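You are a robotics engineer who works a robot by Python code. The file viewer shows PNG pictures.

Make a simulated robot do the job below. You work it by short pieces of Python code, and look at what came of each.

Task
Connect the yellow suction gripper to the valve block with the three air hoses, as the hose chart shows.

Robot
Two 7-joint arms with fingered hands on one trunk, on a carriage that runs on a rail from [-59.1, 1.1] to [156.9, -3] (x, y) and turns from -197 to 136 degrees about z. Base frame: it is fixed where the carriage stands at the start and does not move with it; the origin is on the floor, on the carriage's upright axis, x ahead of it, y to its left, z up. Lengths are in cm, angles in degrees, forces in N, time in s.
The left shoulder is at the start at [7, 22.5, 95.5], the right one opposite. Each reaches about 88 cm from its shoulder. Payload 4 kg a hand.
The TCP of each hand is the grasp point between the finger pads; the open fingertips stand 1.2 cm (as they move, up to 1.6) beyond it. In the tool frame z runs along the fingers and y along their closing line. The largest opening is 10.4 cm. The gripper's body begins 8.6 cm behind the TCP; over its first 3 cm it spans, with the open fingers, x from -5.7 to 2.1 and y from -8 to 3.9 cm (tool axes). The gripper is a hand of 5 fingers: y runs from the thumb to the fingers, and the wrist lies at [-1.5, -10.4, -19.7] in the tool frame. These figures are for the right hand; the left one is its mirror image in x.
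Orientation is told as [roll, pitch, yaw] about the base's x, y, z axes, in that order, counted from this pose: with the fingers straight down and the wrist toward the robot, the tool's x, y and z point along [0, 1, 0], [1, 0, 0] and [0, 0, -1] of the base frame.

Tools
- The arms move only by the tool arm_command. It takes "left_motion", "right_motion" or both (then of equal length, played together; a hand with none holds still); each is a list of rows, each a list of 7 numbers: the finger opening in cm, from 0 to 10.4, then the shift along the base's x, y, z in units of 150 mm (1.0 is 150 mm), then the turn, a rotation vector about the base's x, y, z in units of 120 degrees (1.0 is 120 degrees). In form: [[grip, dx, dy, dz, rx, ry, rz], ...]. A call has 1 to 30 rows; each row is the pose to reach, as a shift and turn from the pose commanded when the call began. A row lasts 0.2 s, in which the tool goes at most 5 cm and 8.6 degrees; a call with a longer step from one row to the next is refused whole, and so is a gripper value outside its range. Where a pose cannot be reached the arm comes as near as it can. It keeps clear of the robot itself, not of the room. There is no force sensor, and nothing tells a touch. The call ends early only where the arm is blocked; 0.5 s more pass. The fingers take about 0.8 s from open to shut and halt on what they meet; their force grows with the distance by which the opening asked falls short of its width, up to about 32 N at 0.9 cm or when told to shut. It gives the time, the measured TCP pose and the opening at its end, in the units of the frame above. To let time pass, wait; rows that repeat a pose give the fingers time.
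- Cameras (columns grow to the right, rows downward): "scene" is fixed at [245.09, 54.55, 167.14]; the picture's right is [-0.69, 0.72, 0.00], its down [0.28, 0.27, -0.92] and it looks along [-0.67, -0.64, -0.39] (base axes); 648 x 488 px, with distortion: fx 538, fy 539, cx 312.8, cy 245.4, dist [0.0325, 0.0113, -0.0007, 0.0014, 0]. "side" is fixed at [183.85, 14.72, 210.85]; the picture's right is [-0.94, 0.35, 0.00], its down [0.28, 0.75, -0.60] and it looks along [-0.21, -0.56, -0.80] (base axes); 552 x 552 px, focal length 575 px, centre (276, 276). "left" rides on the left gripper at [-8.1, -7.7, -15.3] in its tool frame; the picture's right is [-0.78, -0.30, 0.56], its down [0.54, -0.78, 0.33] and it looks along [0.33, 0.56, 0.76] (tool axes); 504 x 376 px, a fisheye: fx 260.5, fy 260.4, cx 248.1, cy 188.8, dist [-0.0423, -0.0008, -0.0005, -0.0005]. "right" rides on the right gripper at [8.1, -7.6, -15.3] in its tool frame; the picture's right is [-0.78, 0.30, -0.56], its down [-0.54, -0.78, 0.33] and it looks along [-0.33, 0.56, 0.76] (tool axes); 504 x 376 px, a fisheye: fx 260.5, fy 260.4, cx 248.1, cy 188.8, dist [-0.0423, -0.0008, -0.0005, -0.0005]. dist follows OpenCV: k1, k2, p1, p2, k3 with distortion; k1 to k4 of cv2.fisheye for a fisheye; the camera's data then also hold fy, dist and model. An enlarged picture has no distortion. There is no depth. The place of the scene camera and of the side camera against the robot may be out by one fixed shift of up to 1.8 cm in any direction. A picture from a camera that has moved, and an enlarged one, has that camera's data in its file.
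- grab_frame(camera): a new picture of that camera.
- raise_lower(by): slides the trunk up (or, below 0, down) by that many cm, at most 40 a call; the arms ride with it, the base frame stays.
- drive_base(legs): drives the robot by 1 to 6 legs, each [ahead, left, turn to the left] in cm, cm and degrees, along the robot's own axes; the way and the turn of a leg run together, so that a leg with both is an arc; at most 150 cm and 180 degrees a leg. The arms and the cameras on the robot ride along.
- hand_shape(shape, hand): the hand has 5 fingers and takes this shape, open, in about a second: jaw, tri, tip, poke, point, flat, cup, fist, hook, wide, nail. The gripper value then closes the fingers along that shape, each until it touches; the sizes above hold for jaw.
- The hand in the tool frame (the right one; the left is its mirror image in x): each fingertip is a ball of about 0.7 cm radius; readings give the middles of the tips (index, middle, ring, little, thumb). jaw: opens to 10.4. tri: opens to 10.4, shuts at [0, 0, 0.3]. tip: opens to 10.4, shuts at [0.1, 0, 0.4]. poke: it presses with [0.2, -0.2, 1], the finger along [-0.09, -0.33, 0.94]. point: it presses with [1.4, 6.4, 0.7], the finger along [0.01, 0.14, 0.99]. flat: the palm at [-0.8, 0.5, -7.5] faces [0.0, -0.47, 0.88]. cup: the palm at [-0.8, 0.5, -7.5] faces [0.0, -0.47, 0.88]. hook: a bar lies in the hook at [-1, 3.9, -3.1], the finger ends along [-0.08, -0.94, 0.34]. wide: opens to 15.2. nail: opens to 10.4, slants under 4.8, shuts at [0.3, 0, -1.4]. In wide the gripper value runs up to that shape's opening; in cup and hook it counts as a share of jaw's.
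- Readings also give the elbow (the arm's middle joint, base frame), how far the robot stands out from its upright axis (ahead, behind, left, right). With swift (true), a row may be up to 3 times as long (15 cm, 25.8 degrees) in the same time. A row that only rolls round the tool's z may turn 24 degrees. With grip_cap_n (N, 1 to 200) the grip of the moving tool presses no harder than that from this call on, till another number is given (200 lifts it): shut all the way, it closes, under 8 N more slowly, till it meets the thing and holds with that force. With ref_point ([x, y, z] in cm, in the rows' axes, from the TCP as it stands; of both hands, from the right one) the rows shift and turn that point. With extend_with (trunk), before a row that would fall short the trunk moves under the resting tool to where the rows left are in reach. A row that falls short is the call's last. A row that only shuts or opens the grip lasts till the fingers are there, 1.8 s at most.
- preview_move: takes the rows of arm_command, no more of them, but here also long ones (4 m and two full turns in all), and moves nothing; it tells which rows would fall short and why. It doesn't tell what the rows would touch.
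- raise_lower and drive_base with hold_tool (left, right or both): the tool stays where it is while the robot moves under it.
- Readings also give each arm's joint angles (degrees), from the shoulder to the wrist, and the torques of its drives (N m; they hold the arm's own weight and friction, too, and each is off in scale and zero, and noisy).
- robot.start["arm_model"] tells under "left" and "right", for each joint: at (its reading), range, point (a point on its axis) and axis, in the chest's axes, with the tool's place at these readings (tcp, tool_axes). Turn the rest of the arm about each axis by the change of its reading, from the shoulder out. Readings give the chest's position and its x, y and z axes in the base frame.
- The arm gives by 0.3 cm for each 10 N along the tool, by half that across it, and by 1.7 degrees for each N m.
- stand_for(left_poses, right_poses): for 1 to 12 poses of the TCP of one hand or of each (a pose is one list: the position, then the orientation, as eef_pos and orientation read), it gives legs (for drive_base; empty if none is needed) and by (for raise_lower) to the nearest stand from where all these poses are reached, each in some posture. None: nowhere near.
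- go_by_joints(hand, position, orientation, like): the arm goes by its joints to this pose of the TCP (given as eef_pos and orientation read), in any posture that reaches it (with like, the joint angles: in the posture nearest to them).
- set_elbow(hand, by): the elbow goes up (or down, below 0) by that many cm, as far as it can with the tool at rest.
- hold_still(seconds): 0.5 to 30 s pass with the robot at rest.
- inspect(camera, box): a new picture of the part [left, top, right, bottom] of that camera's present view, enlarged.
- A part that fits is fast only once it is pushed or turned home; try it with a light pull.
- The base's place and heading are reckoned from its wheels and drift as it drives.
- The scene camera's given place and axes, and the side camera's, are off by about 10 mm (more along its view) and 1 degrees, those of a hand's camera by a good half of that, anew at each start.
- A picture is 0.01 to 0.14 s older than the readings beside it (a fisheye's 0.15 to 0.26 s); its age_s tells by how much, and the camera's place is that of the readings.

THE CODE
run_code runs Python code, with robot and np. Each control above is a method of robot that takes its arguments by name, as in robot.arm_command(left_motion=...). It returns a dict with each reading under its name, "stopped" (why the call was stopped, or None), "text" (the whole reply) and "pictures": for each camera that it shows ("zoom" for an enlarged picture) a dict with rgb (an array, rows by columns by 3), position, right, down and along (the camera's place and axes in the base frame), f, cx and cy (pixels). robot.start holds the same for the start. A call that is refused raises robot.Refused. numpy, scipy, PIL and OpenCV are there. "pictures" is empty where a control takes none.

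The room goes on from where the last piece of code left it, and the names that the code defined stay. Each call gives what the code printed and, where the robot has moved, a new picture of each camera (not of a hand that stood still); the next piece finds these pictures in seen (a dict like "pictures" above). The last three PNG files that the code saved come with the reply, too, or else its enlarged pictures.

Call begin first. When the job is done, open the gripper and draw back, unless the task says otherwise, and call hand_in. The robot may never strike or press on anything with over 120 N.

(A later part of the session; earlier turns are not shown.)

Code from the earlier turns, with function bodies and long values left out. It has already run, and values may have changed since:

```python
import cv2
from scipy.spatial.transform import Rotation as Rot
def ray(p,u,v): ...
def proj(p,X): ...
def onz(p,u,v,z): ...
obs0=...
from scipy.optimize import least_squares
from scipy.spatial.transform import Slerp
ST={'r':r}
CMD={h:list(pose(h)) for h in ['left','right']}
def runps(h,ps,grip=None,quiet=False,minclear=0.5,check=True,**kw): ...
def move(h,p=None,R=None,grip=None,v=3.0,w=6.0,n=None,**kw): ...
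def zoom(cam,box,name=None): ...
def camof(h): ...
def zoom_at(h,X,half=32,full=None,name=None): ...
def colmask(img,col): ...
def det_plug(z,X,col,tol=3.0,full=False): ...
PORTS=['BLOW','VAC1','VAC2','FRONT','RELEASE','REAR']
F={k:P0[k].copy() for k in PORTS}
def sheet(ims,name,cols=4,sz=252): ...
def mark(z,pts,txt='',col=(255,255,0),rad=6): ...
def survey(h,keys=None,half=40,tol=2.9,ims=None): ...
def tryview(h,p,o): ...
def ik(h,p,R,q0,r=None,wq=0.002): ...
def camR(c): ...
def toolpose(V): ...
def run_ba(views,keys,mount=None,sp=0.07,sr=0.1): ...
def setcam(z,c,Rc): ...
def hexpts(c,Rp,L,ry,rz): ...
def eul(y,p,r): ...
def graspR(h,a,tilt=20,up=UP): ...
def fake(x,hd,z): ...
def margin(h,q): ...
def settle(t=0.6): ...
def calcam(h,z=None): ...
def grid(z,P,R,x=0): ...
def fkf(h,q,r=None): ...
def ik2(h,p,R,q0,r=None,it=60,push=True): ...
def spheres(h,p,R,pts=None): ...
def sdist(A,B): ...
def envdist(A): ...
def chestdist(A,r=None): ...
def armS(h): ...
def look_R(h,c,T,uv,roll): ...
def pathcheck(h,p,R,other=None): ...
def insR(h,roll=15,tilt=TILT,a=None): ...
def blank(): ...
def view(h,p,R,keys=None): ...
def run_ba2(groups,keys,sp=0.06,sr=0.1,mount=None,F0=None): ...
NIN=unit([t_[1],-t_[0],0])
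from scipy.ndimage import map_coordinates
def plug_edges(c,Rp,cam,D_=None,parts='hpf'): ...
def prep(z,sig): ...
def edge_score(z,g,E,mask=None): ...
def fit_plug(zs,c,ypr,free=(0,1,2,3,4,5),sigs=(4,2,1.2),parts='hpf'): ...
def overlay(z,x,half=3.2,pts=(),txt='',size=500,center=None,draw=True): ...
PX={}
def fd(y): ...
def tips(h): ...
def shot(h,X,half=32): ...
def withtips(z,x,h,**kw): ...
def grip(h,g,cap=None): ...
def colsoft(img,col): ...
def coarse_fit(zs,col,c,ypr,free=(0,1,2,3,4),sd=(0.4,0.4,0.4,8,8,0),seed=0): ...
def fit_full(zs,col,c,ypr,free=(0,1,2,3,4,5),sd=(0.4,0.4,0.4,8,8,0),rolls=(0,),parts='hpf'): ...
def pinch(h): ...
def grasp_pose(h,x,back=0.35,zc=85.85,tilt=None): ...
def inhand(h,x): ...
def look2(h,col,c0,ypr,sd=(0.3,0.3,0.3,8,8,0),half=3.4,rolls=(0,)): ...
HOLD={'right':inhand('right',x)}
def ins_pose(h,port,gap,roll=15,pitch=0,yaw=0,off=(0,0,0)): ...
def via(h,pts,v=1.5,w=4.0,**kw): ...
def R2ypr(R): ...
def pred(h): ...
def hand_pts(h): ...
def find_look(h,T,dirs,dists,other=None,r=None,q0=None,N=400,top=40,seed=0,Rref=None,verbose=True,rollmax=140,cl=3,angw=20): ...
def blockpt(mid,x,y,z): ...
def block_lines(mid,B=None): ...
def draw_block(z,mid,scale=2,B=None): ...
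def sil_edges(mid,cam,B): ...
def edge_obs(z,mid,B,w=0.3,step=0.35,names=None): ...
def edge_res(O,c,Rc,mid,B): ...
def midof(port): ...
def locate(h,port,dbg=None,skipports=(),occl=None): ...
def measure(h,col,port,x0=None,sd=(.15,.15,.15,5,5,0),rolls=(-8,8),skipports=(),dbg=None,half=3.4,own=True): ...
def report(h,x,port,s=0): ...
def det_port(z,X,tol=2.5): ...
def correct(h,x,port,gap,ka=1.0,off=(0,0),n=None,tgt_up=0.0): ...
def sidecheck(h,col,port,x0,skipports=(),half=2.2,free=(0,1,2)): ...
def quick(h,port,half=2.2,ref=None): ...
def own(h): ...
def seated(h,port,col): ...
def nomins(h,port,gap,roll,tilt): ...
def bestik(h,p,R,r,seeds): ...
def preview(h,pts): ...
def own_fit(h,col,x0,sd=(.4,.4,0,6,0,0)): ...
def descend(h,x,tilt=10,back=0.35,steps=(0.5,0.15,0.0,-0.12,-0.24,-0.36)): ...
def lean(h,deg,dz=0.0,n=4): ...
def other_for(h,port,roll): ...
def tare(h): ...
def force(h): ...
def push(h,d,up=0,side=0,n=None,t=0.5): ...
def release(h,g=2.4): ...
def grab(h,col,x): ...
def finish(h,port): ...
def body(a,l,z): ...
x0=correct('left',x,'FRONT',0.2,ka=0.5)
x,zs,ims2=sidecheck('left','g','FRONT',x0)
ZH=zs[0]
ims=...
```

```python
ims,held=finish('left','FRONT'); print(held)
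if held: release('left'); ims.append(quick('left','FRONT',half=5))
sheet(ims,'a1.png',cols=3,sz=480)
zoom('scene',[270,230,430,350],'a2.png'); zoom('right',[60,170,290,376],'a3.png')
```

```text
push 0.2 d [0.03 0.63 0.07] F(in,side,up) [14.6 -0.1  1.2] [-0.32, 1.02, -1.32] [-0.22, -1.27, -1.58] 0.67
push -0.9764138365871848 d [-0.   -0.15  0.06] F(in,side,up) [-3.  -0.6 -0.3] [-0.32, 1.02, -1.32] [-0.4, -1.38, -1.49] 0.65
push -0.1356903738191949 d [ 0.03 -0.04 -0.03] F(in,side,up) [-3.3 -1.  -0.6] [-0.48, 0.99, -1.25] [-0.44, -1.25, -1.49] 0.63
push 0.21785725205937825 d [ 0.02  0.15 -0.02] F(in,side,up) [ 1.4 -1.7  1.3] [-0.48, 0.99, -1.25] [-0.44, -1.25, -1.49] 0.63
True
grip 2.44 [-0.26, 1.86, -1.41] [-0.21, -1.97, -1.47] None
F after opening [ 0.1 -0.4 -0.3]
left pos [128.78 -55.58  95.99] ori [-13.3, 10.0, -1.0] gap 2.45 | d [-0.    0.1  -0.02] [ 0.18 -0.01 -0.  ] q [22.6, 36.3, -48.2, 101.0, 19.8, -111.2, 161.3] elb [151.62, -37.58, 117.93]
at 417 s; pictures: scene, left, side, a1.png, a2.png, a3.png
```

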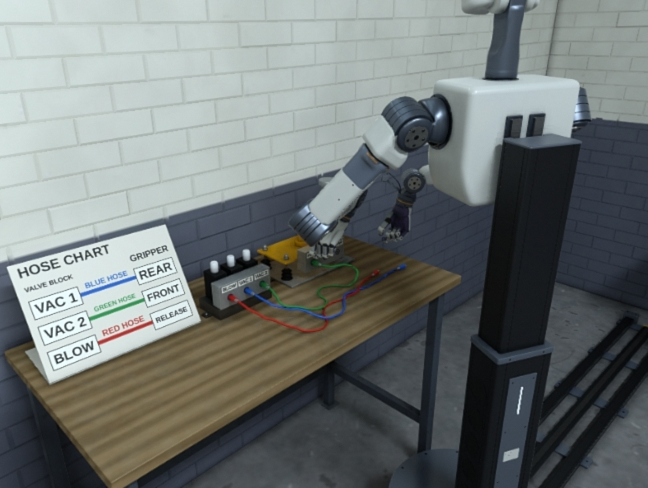

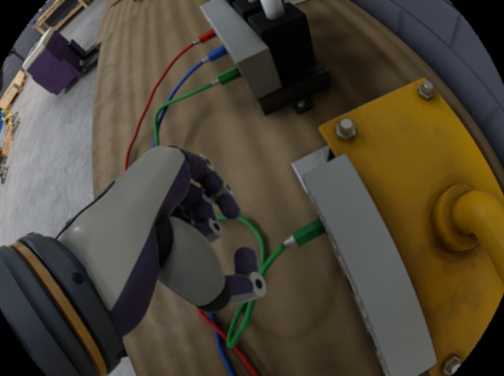

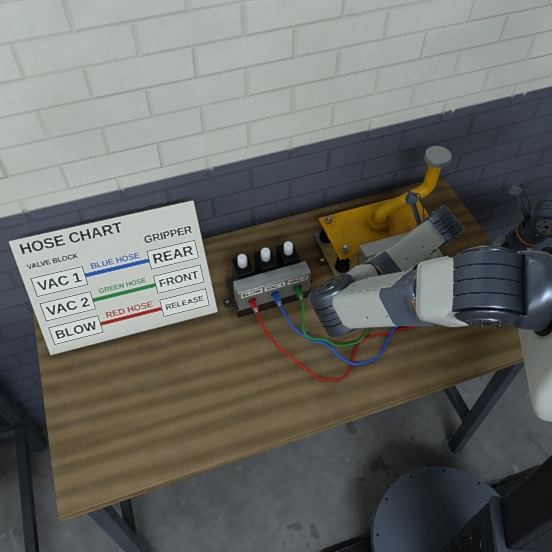

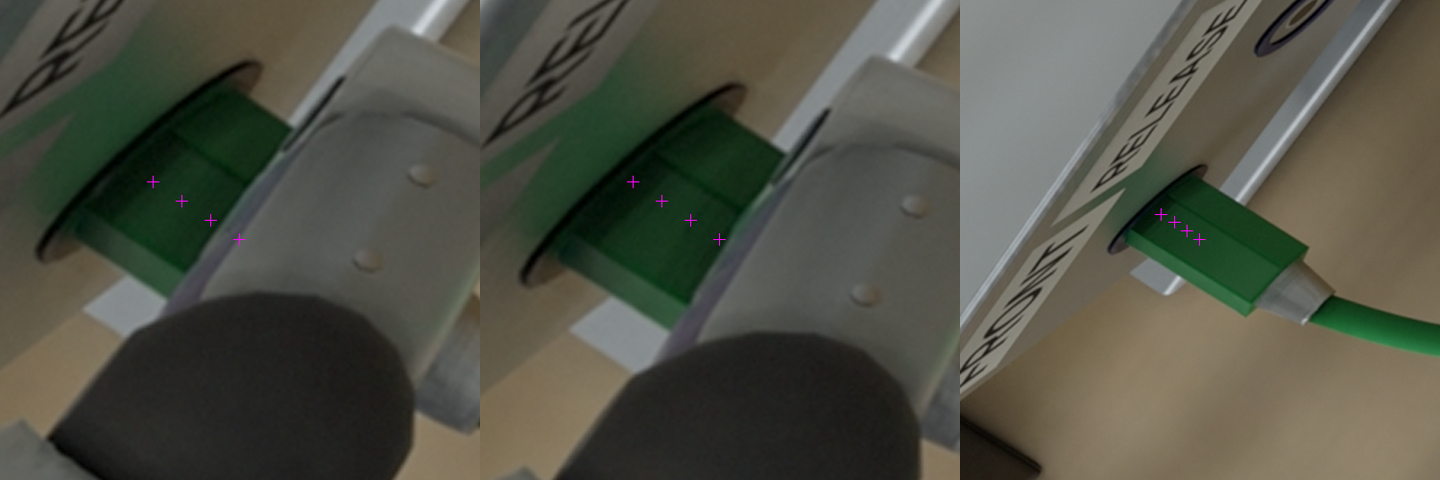

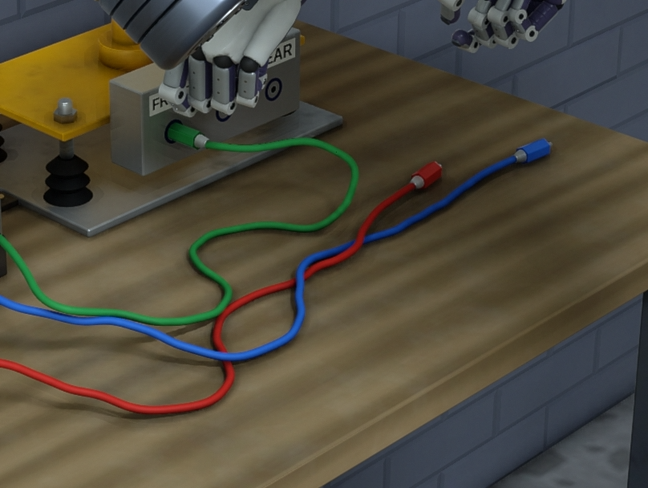

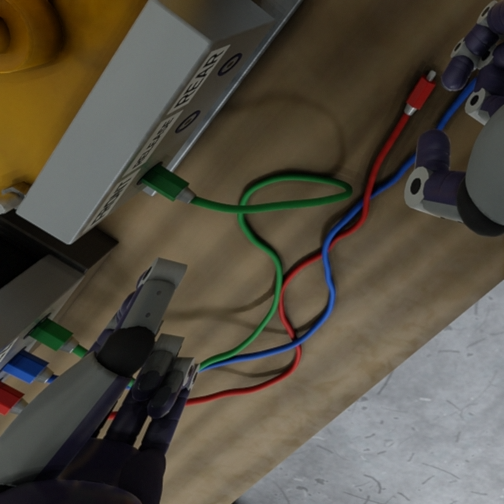

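```python
known={k:F[k] for k in PORTS}
known.update({'gB_c':np.array([107.17,-53.45,85.72]),'rB_c':np.array([111.72,-48.32,85.72]),'bB_c':np.array([101.5,-44.5,85.72])})
for c in 'grb':
    a=eul(PX[c+'A'][3],0,0)[:,0]; known[c+'A_tip']=PX[c+'A'][:3]+a*2.3; known[c+'A_hose']=PX[c+'A'][:3]-a*2.4
known['vb_corner_top']=blockpt('VAC1',9.42,0.1,4.42); known['gr_top2']=blockpt('RELEASE',-9.42,0.1,4.42)
FIX={}
for i,nm in enumerate(['side','scene']):
    z0=obs0['BLOW'][i][0]; C0,Rc0=z0['position'],camR(z0)
    def f(y):
        Rc=Rot.from_rotvec(np.radians(y[3:])).as_matrix()@Rc0; out=[]
        for k,Xk in known.items():
            z,u,v=obs0[k][i]; out.append((proj(setcam(z,C0+y[:3],Rc),Xk)-[u,v])/1.5)
        return np.r_[np.concatenate(out),y[:3]/1.5,y[3:]/1]
    s=least_squares(f,np.zeros(6),loss='soft_l1'); FIX[nm]=(C0+s.x[:3],Rot.from_rotvec(np.radians(s.x[3:])).as_matrix()@Rc0); print(nm,s.x,np.abs(s.fun[:-6]).mean()*1.5)
zs_=setcam(zoom('scene',[270,230,430,350]),*FIX['scene']); zr_=calcam('right',zoom('right',[60,170,290,376]))
def trace(zA,ptsA,zB,col,zr=(85.2,96)):
    m=(colsoft(zB['rgb'],col)>0.5).astype(np.uint8); dt=cv2.distanceTransform(m,cv2.DIST_L2,3)
    for u,v in ptsA:
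        o,d=ray(zA,u,v); zz=np.arange(zr[0],zr[1],0.1); P=o+d*((zz-o[2])/d[2])[:,None]; U=proj(zB,P); val=map_coordinates(dt,[U[:,1],U[:,0]],order=1)
        pk=[i for i in range(len(zz)) if val[i]>1.2 and val[i]==val[max(0,i-6):i+7].max()]; print((u,v),[P[i].round(1).tolist() for i in pk])
trace(zs_,[(250,147),(310,142),(345,157),(355,180),(340,212),(310,228),(250,226),(205,237),(193,255),(215,278),(228,298),(205,317),(150,319)],zr_,'g')
```

```text
side [ 0.27  1.85 -1.44 -0.59 -0.12 -0.31] 0.68618296878427
scene [-1.39 -0.61 -2.29 -1.01 -0.52  0.76] 1.149663168059257
(250, 147) [[126.0, -54.5, 91.6], [132.9, -48.2, 95.9]]
(310, 142) [[120.9, -52.6, 90.9], [122.4, -51.3, 91.8]]
(345, 157) [[120.9, -48.9, 90.7]]
(355, 180) [[120.7, -47.9, 88.9]]
(340, 212) [[123.0, -47.5, 87.0]]
(310, 228) [[124.2, -49.7, 85.3], [125.6, -48.5, 86.2]]
(250, 226) [[127.2, -53.5, 85.3], [128.9, -51.9, 86.5], [131.7, -49.3, 88.4], [135.2, -46.1, 90.8]]
(205, 237) [[131.9, -54.0, 85.9], [132.9, -53.1, 86.6], [139.8, -46.4, 91.5]]
(193, 255) [[134.1, -53.2, 85.4], [141.4, -46.1, 90.7]]
(215, 278) [[135.4, -49.6, 85.2], [140.1, -45.2, 88.6]]
(228, 298) [[137.4, -46.4, 85.4]]
(205, 317) [[141.9, -44.5, 86.3]]
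(150, 319) [[146.8, -45.2, 87.9]]
at 417 s; pictures: 1303_zoom.png, 1304_zoom.png
```

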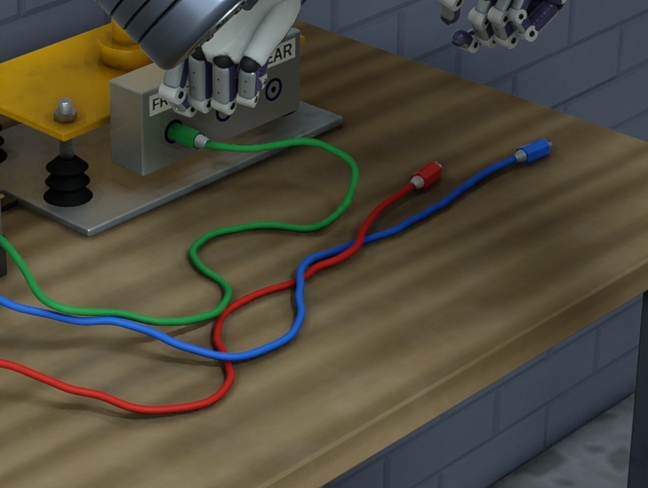

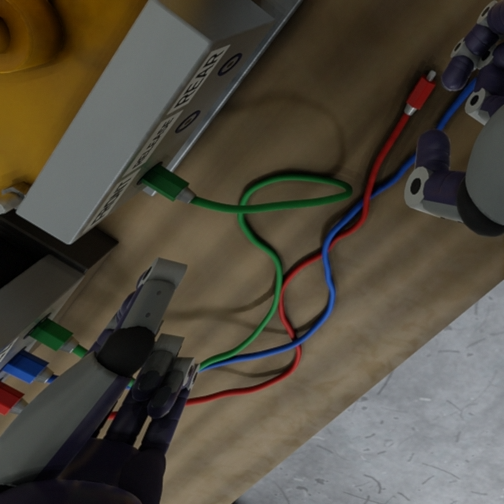

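```python
xr=PX['rB'].copy(); pr,Rr=grasp_pose('left',xr)
q,e,pts=ik2('left',pr,Rr,np.array([35,20,-80,90,10,-70,120.]),push=False); print(q,e); So=np.vstack([spheres('left',pr,Rr,pts),spheres('left',pr+[0,0,9],Rr,pts+[0,0,4])])
L=find_look('right',xr[:3],(140,185,20,40),(24,36),other=So,N=1500); print(pathcheck('right',L[0][1],L[0][2]))
move('right',L[0][1]+[0,0,0.5],L[0][2])
print(pathcheck('left',pr+[0,0,11],Rr))
sl=Slerp([0,1],Rot.from_matrix([CMD['left'][1],Rr]))
via('left',[(CMD['left'][0]+[-3,4,2],sl(0.25).as_matrix()),(pr+[0,0,13],Rr),(pr+[0,0,3],Rr)],v=3,w=7,grip=2.6); settle()
xr,z=own_fit('left','r',xr); overlay(z,xr,half=5).save('a1.png')
```

```text
[ 32.5   24.39 -86.48  85.45  -3.04 -73.8  121.48] 8.097011031739963e-06
401 33
look [101.78 -28.24  98.36] [  52.51   83.29 -127.82] uv [118.  80.] cam [ 87.24 -35.48 107.76] q [ 44.  51. -91.  98. 113. -44.  79.] [ 7.62  8.75 17.19 45.87] turn 36.0
look [ 90.15 -40.16  91.46] [   8.56   51.58 -173.21] uv [ 93. 286.] cam [ 82.98 -46.83 107.46] q [ 59.  38. -99.  80.  83. -49. 104.] [ 4.35 10.84 14.65 47.65] turn 7.0
look [ 95.77 -30.6   97.21] [ 65.19  78.14 -93.63] uv [121.  67.] cam [ 84.74 -41.77 107.49] q [ 49.  42. -89.  76. 118. -68.  52.] [ 6.67 10.36 15.08 45.58] turn 43.0
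[ 7.62 13.63 11.37]
right pos [101.65 -28.56  98.79] ori [51.5, 83.1, -129.2] gap 2.49 | d [-0.13 -0.32 -0.07] [-0.08  0.21 -0.37] q [41.7, 51.5, -87.5, 98.8, 110.8, -45.5, 81.1] elb [69.99, -1.01, 126.73]
[ 3.48 12.77 11.61]
left pos [110.79 -48.36  87.44] ori [-10.0, 0.0, -82.0] gap 2.63 | d [-0.2  -0.07  0.07] [-0.    0.    0.03] q [33.7, 26.2, -85.3, 91.5, -1.4, -78.1, 119.5] elb [144.2, -40.02, 117.63]
own fit [110.55 -48.33  85.71 188.41   0.    -4.2 ] 1.05
at 423 s; pictures: scene, right, left, side, a1.png
```

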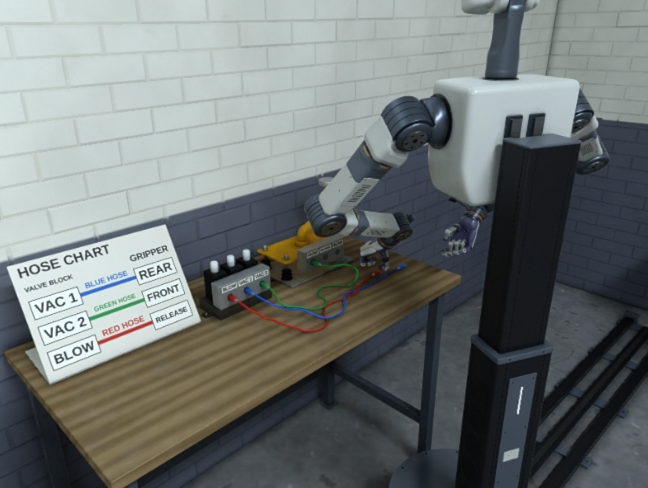

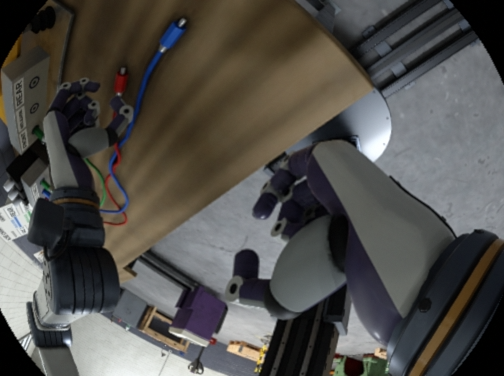

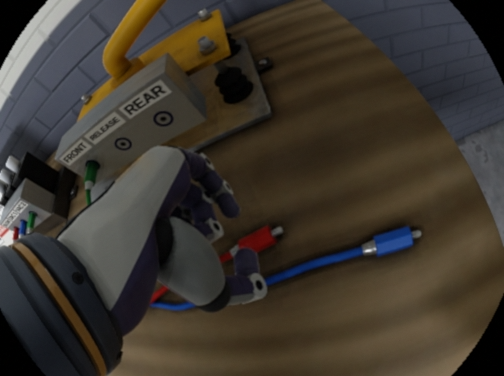

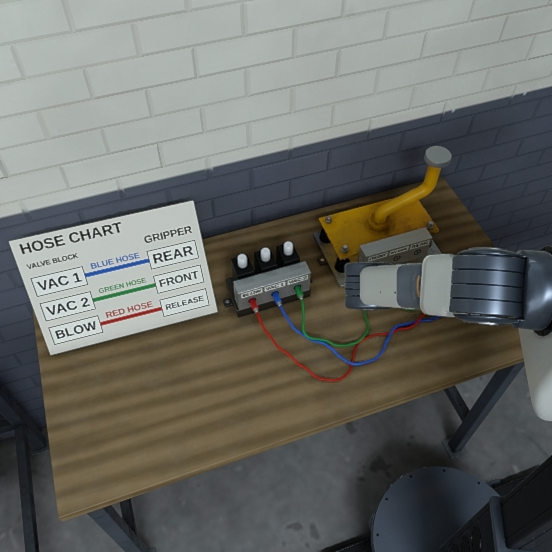

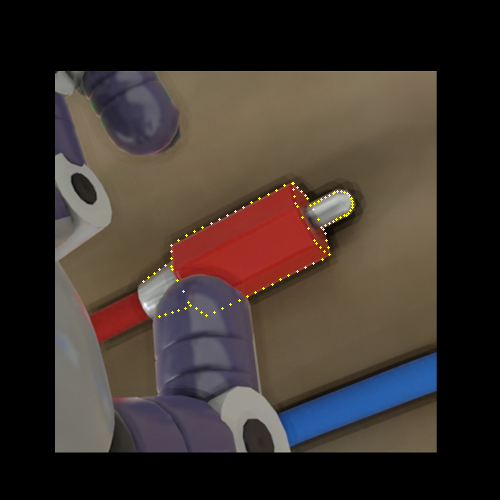

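```python
cl=calcam('left'); print([onz(cl,u,v,85.35).round(2).tolist() for u,v in [(272,280),(300,269),(340,257),(180,306)]])
grip('left',2.25)
descend('left',xr,steps=(0.7,0.45,0.3,0.15,0.0,-0.12,-0.24))
sheet([withtips(z,xr,'left',half=4.5) for z in (shot('right',xr[:3],40),shot('left',xr[:3],60))],'a1.png',cols=2,sz=600)
```

```text
[[110.16, -44.99, 85.35], [107.79, -45.2, 85.35], [104.61, -45.1, 85.35], [119.37, -44.47, 85.35]]
grip 2.23 [-0.23, 1.8, -1.33] [-0.19, -1.94, -1.58] None
0.7 d [-0.11 -0.03  0.03] tips z [86.52 86.69] F [0. 0. 0.]
0.45 d [-0.14  0.1  -0.07] tips z [86.17 86.34] F [0.37 0.41 0.65]
0.3 d [-0.06  0.07  0.01] tips z [86.1  86.27] F [0.08 0.17 0.34]
0.15 d [-0.06  0.19  0.  ] tips z [85.94 86.11] F [ 0.28 -0.28  0.57]
0.0 d [-0.04 -0.01  0.21] tips z [86.   86.12] F [0.29 1.74 4.07]
at 431 s; pictures: scene, left, side, a1.png
```

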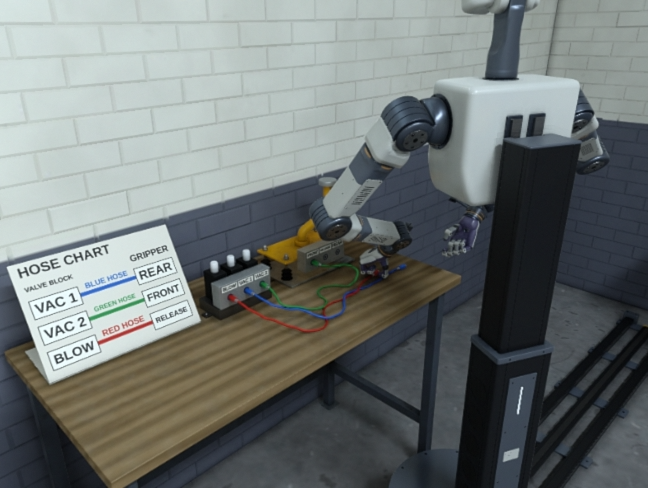

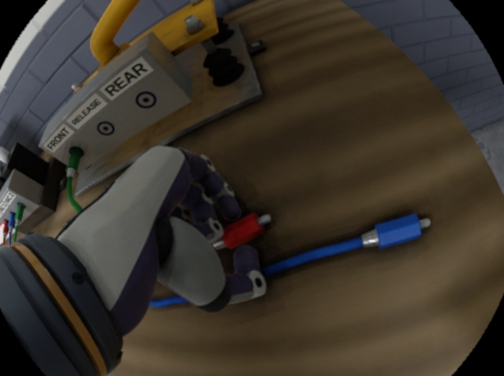

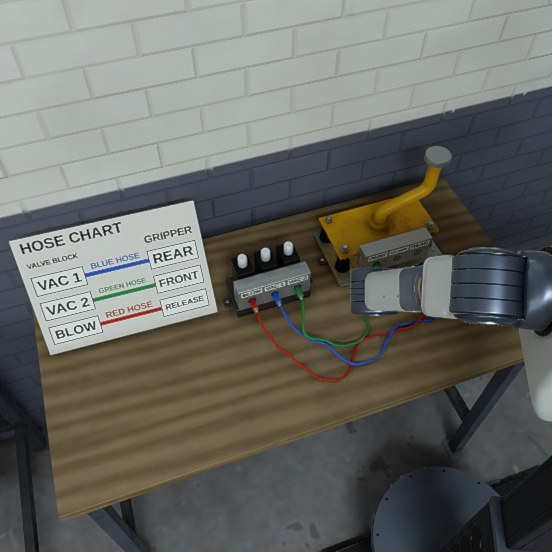

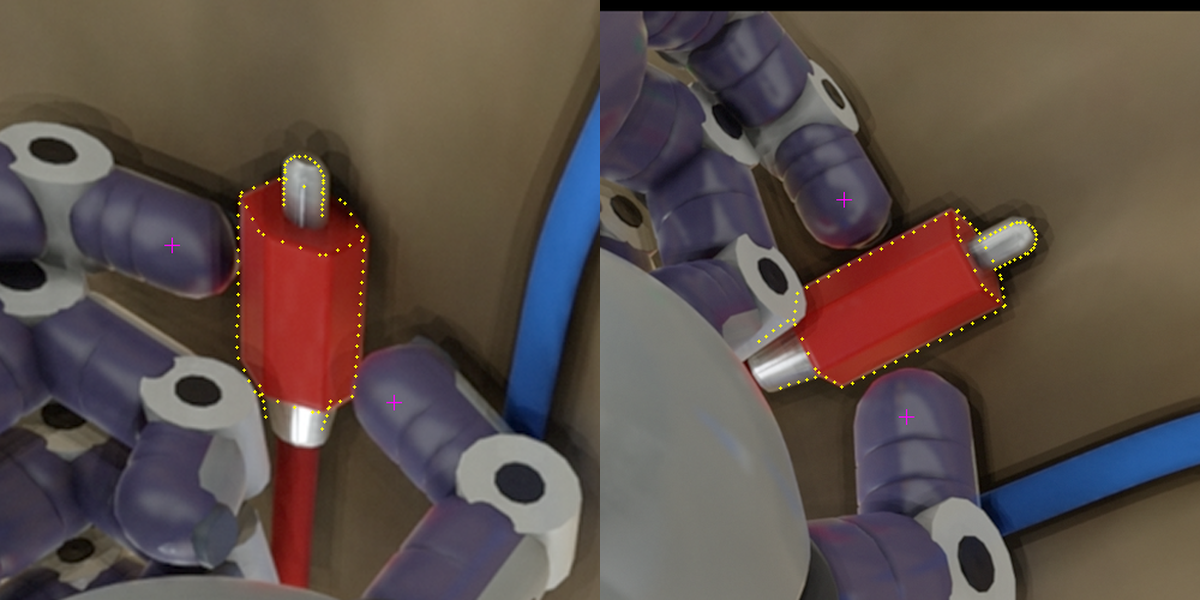

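```python
x,zs,ims=grab('left','r',xr); sheet(ims,'a1.png',cols=2,sz=600)
HOLD['left']=inhand('left',x)
```

```text
grip 1.0 [-0.28, 1.12, -1.4] [-0.3, -1.44, -1.48] None
grip 0.72 [-0.39, 0.97, -1.3] [-0.36, -1.39, -1.45] None
left pos [110.49 -48.22  86.52] ori [-18.6, -0.3, -81.4] gap 0.64 | d [-0.19  0.13  0.14] [-0.24 -0.44  0.19] q [30.6, 28.5, -84.8, 91.3, -8.3, -70.1, 127.5] elb [146.15, -39.08, 117.25]
[[-0.24, 1.04, -1.34], [0.81, -0.16, -5.85], [2.49, -0.32, -6.52], [3.68, -0.58, -7.1], [-0.25, -1.26, -1.55]] 0.66
plug [110.31 -48.04  87.5  190.25  -4.52  -5.41] 0.89 in tool [-0.45 -0.17 -0.89] axis [-0.97  0.03  0.24]
at 438 s; pictures: scene, left, side, a1.png
```

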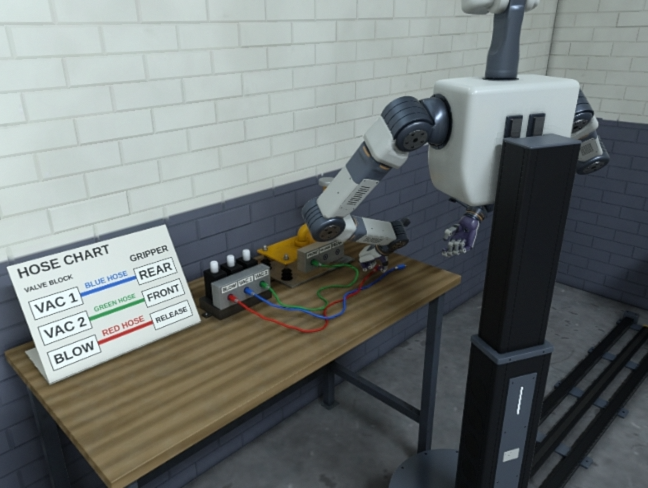

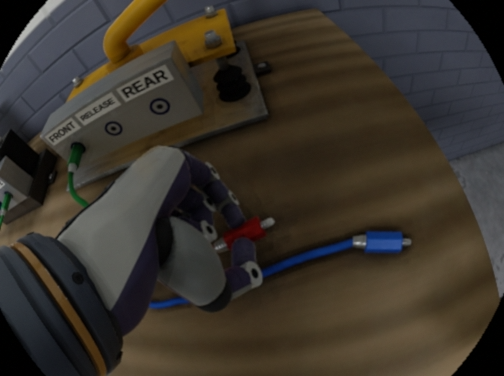

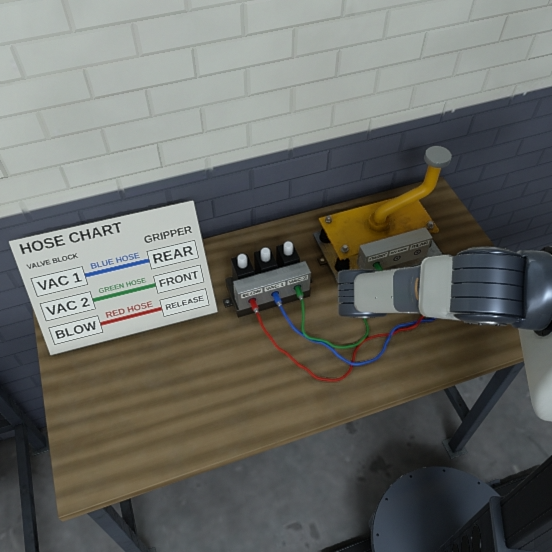

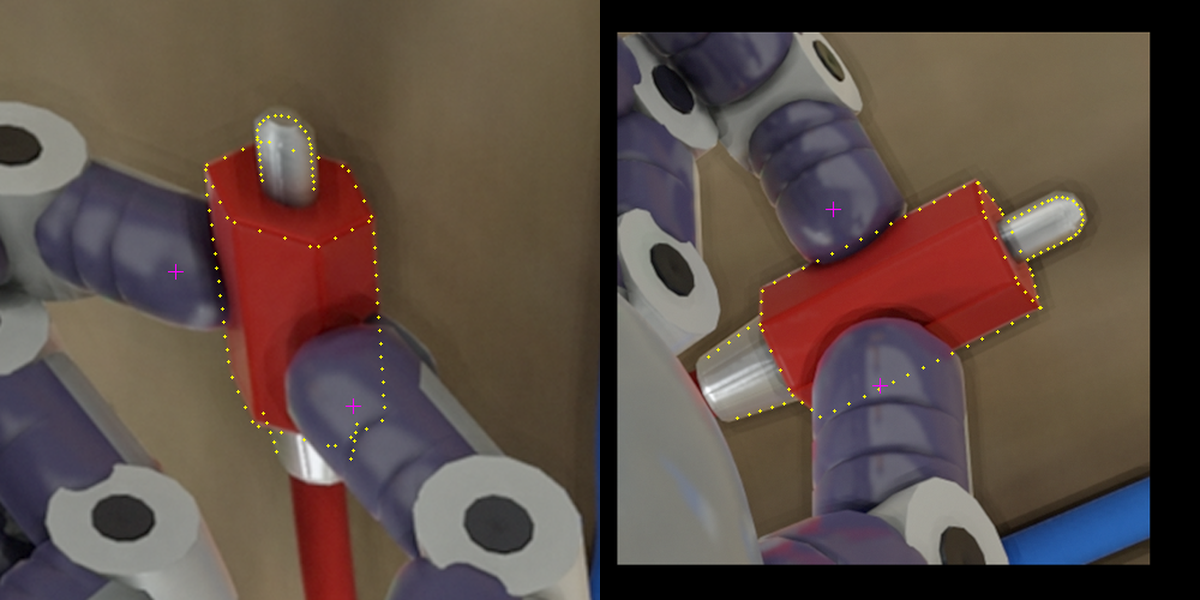

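```python
move('left',CMD['left'][0]+[0.3,-2.5,-0.8],None,n=5,check=False,quiet=True)
lean('left',-5)
move('left',CMD['left'][0]+[0,0,-0.9],None,n=3,check=False,quiet=True); settle()
xp=pred('left'); print(xp)
grip('left',2.6); move('left',CMD['left'][0]+[0,0,2.2],None,n=3,check=False); settle(1)
xr,z=own_fit('left','r',xp,sd=(.6,.6,0,10,0,0)); overlay(z,xr,half=5).save('a1.png')
cl=calcam('left')
```

```text
[ 110.81  -50.6    85.82 -169.84    0.19   -5.67]
grip 2.7 [-0.17, 2.12, -1.33] [-0.15, -2.12, -1.46] None
left pos [111.15 -50.81  87.06] ori [-13.9, 0.2, -81.6] gap 2.62 | d [0.05 0.02 0.19] [ 0.21 -0.07 -0.01] q [33.6, 28.4, -83.8, 89.5, -2.3, -71.5, 121.3] elb [145.22, -40.2, 118.17]
own fit [ 110.62  -50.69   85.71 -165.58    0.     -5.5 ] 1.05
at 445 s; pictures: scene, left, side, a1.png
```

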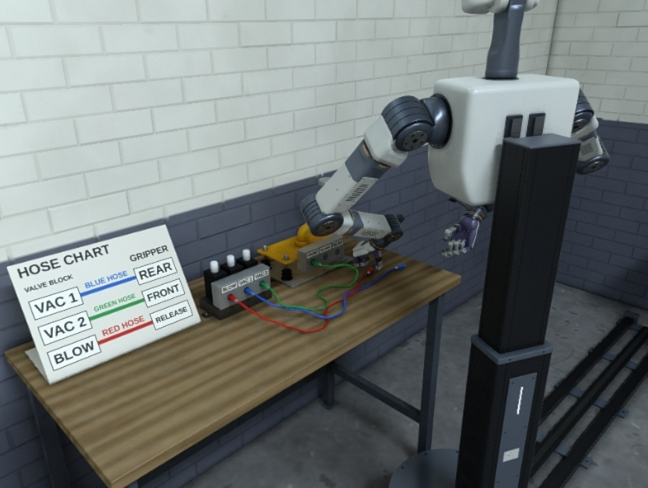

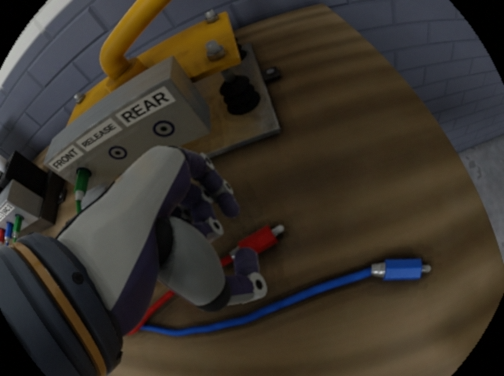

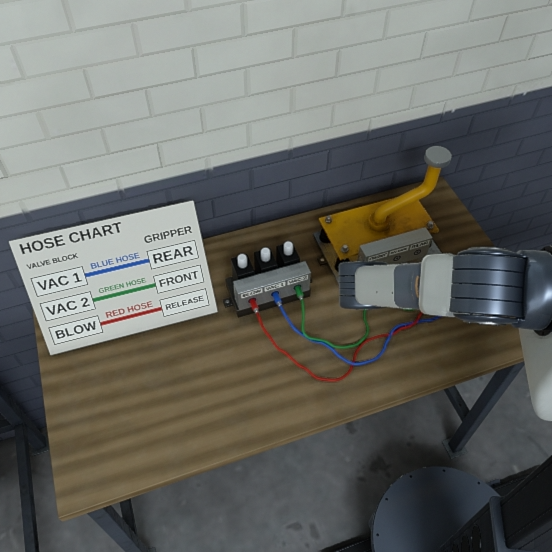

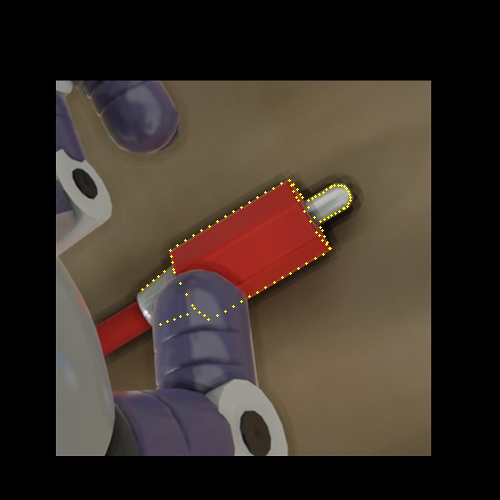

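```python
descend('left',xr,steps=(0.5,0.15,0.0,-0.1,-0.2,-0.3))
x,zs,ims=grab('left','r',xr); sheet(ims,'a1.png',cols=2,sz=600)
HOLD['left']=inhand('left',x)
```

```text
0.5 d [-0.04  0.03 -0.02] tips z [86.19 86.31] F [0. 0. 0.]
0.15 d [0.03 0.1  0.05] tips z [85.91 86.03] F [-0.25 -0.25 -0.04]
0.0 d [-0.04  0.04 -0.05] tips z [85.66 85.78] F [-0.13 -0.36 -0.27]
-0.1 d [-0.03  0.07  0.08] tips z [85.69 85.81] F [0.13 0.13 0.77]
-0.2 d [-0.03  0.06  0.14] tips z [85.7  85.77] F [ 0.14 -0.7   2.63]
grip 1.28 [-0.42, 1.2, -1.37] [-0.17, -1.57, -1.56] None
grip 0.91 [-0.32, 1.16, -1.43] [-0.23, -1.38, -1.59] None
left pos [110.84 -50.7   86.27] ori [-18.5, -0.1, -75.6] gap 0.87 | d [ 0.06 -0.01  0.09] [ 0.03 -0.51 -0.02] q [31.5, 27.0, -83.1, 87.7, -6.1, -71.6, 129.6] elb [145.08, -39.44, 117.42]
[[-0.27, 1.03, -1.32], [0.79, -0.11, -5.77], [2.48, -0.4, -6.51], [3.66, -0.42, -7.05], [-0.23, -1.38, -1.59]] 0.87
plug [ 110.65  -50.8    87.52 -164.41   -5.21   10.94] 0.91 in tool [-0.59  0.05 -1.13] axis [-0.97  0.02  0.23]
at 457 s; pictures: scene, left, side, a1.png
```

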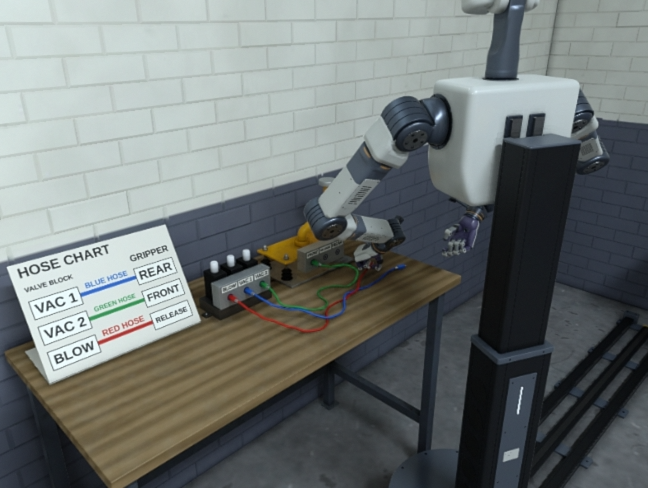

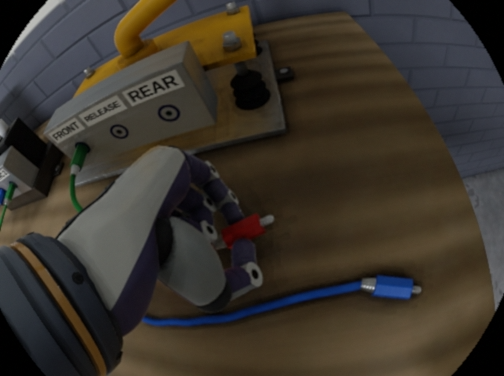

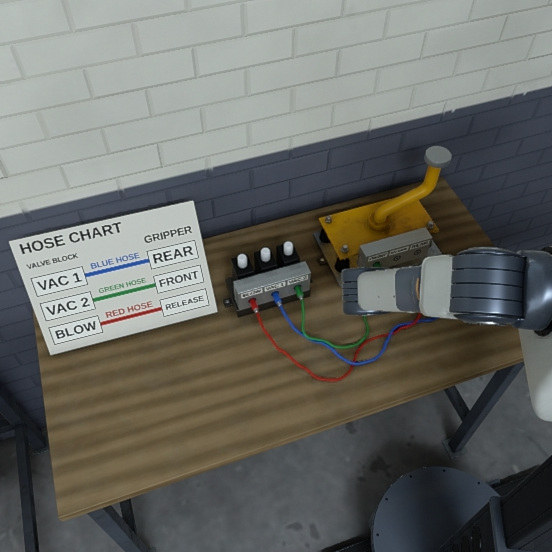

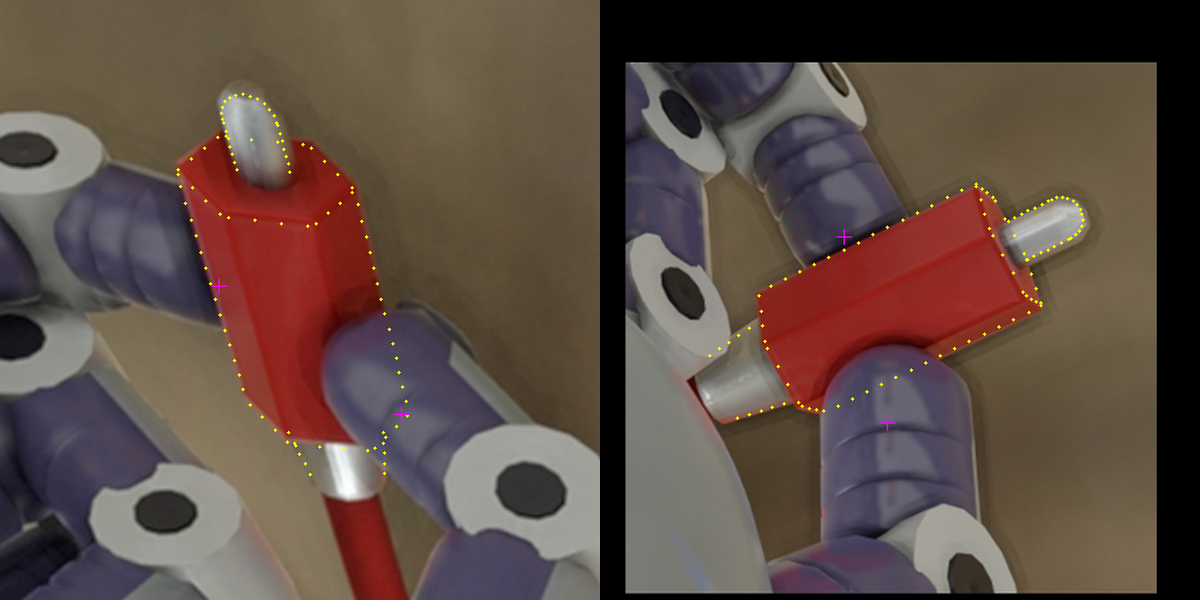

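```python
HOLD['left']=(np.array([-0.58,-0.08,-1.28]),HOLD['left'][1])
p,R=ins_pose('left','RELEASE',4,3); sl=Slerp([0,1],Rot.from_matrix([CMD['left'][1],R]))
path=[(CMD['left'][0]+[0.3,0,3],sl(0.1).as_matrix()),(np.array([113.,-52.5,91.]),sl(0.7).as_matrix()),(p+[-5,0,0.3],R),(p,R)]
print(preview('left',path+[ins_pose('left','RELEASE',-2.2,3)]))
via('left',path[:3],check=False); r=settle(); print(r['left_fingertips'])
zoom('scene',[270,230,430,350],'a1.png')
```

```text
every row is in reach
left pos [116.86 -54.49  90.54] ori [-13.3, 2.9, -2.4] gap 0.87 | d [-0.07  0.16  0.05] [ 0.05 -0.05 -0.19] q [29.5, 12.1, -53.9, 73.3, 6.6, -111.4, 159.7] elb [136.9, -36.73, 115.03]
[[-0.27, 1.03, -1.32], [0.79, -0.11, -5.77], [2.48, -0.4, -6.51], [3.66, -0.42, -7.05], [-0.23, -1.42, -1.52]]
at 463 s; pictures: scene, left, side, a1.png
```

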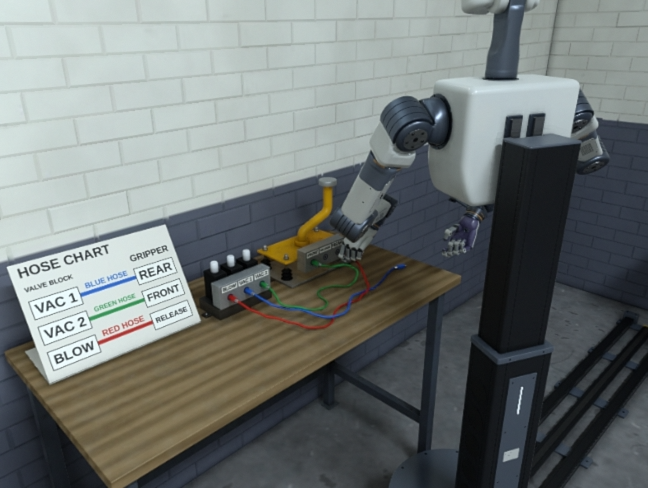

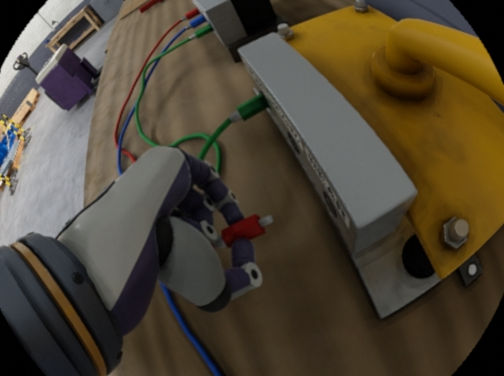

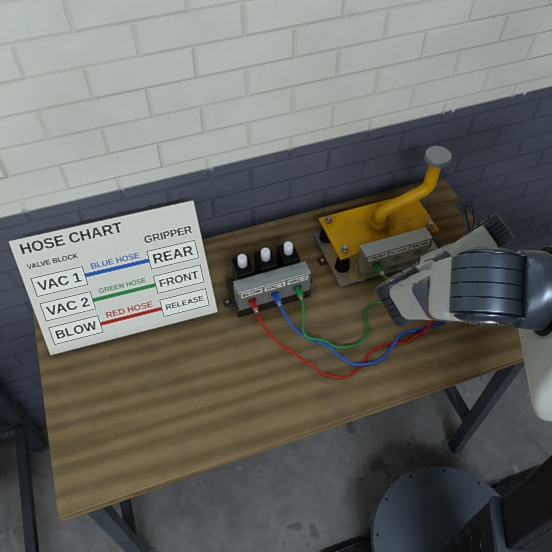

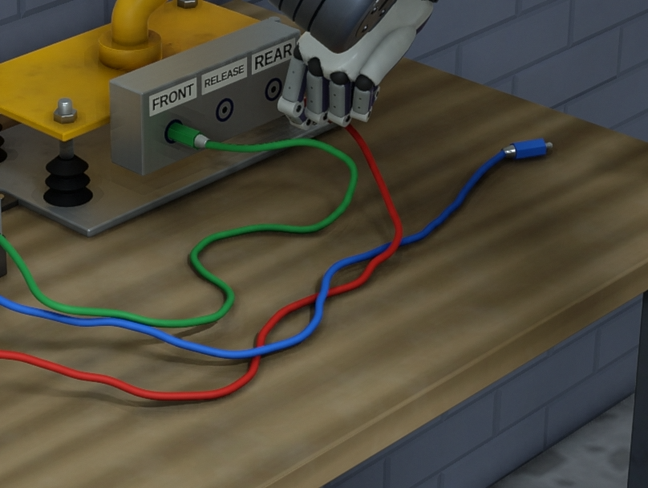

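```python
via('left',path[3:],check=False,v=1.0); r=settle(); print(r['left_fingertips'])
zoom('scene',[270,230,430,350],'a1.png')
L=find_look('right',F['RELEASE']-NIN*0.5,(164,169,22,40),(24,38),other=other_for('left','RELEASE',3),N=3000,top=80)
for l in L[:3]: print(pathcheck('right',l[1],l[2]))
```

```text
left pos [121.85 -54.77  90.23] ori [-13.5, 2.9, -2.4] gap 0.87 | d [-0.08 -0.12  0.04] [-0.15 -0.04 -0.18] q [25.9, 19.4, -53.2, 80.8, 7.9, -110.9, 159.5] elb [141.8, -36.53, 114.91]
[[-0.27, 1.03, -1.32], [0.79, -0.11, -5.77], [2.48, -0.4, -6.51], [3.66, -0.42, -7.05], [-0.24, -1.39, -1.52]]
355 77
look [100.41 -45.73  96.38] [  55.29   67.42 -108.68] uv [ 84. 147.] cam [ 89.45 -53.82 109.28] q [ 52.  22. -83.  57. 112. -62.  55.] [ 6.66  9.07 10.43 36.63] turn 23.0
look [ 99.95 -42.42  98.34] [ 67.62  73.02 -84.44] uv [84. 77.] cam [ 90.14 -53.88 109.5 ] q [ 54.  19. -84.  50. 116. -78.  45.] [ 8.06  9.64  9.85 29.59] turn 30.0
look [101.26 -48.51  94.74] [  55.44   56.64 -118.18] uv [ 98. 197.] cam [ 90.32 -52.35 109.49] q [ 49.  25. -83.  64. 104. -45.  62.] [ 5.86  8.79 10.81 44.43] turn 28.0
[ 6.66  9.07 10.44]
[8.03 9.64 9.86]
[ 5.86  8.79 10.83]
at 465 s; pictures: scene, left, side, a1.png
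```

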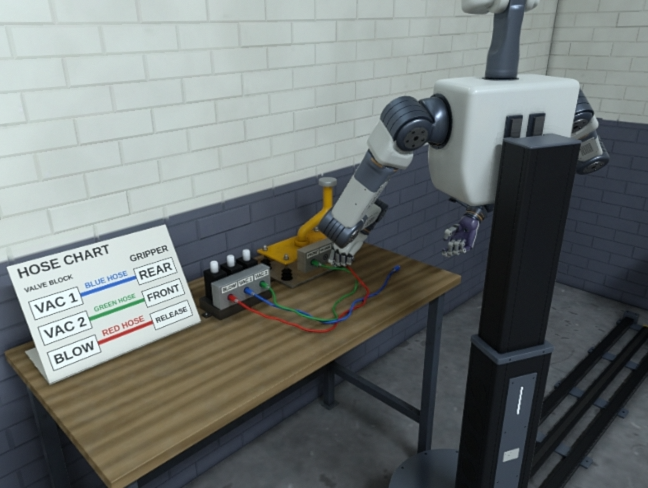

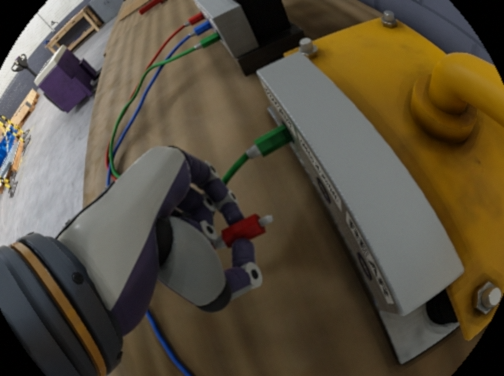

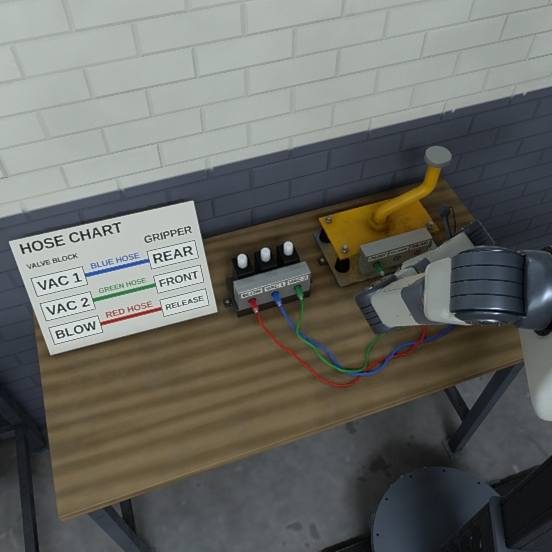

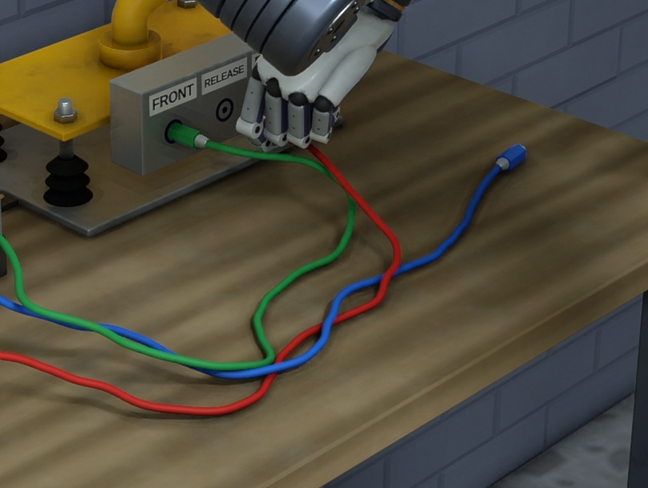

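```python
move('right',L[2][1]+[-0.5,0,0.5],L[2][2]); settle(); SK=('FRONT',)
x,zs,ims=measure('left','r','RELEASE',sd=(.3,.3,.3,8,8,0),rolls=(-15,0,15),skipports=SK)
x0=correct('left',x,'RELEASE',1.2)
x,zs,ims2=measure('left','r','RELEASE',x0,skipports=SK); sheet(ims+ims2,'a1.png',cols=2,sz=520); print(ST['r']['left_fingertips'])
```

```text
right pos [100.77 -48.67  95.02] ori [55.6, 57.0, -117.9] gap 2.49 | d [ 0.01 -0.16 -0.22] [ 0.28 -0.25  0.14] q [49.6, 24.9, -82.8, 63.8, 105.2, -45.2, 60.8] elb [77.67, -14.77, 123.21]
 loc right [-0.01 -0.05  0.05 -0.07  0.04  0.02] {'bt': (176, -0.002), 'fl': (61, -0.0), 'tl': (30, 0.001)} []
 loc left [0.08 0.1  0.04 0.07 0.03 0.15] {'bt': (58, -0.006), 'fl': (29, 0.002), 'fr': (20, -0.003), 'tl': (16, 0.001), 'tr': (10, 0.005)} []
tip rel port: side -0.23 up 0.39 gap 4.01 | axis side -3.0 up 5.3 | roll 11 score 0.85 in tool [-0.5  -0.13 -1.46] [-0.99 -0.03  0.14]
left pos [121.87 -57.34  90.09] ori [-7.9, 3.0, 1.1] gap 0.87 | d [-0.11 -0.04  0.04] [0.18 0.1  0.  ] q [29.9, 17.4, -49.4, 72.2, 12.2, -110.2, 154.7] elb [140.09, -38.15, 116.02]
 loc right [-0.   -0.04  0.04 -0.07  0.03  0.03] {'bt': (176, -0.001), 'fl': (62, 0.0), 'tl': (30, 0.002)} []
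 loc left [ 0.08  0.07  0.05  0.06 -0.03  0.12] {'bt': (53, -0.004), 'ft': (79, -0.004), 'tl': (11, 0.004), 'tr': (10, 0.001)} []
tip rel port: side 0.07 up 0.01 gap 1.23 | axis side 1.0 up -0.5 | roll 9 score 0.80 in tool [-0.56 -0.08 -1.44] [-0.99 -0.02  0.15]
[[-0.27, 1.03, -1.32], [0.79, -0.11, -5.77], [2.48, -0.4, -6.51], [3.66, -0.42, -7.05], [-0.16, -1.33, -1.56]]
at 469 s; pictures: scene, right, left, side, a1.png
```

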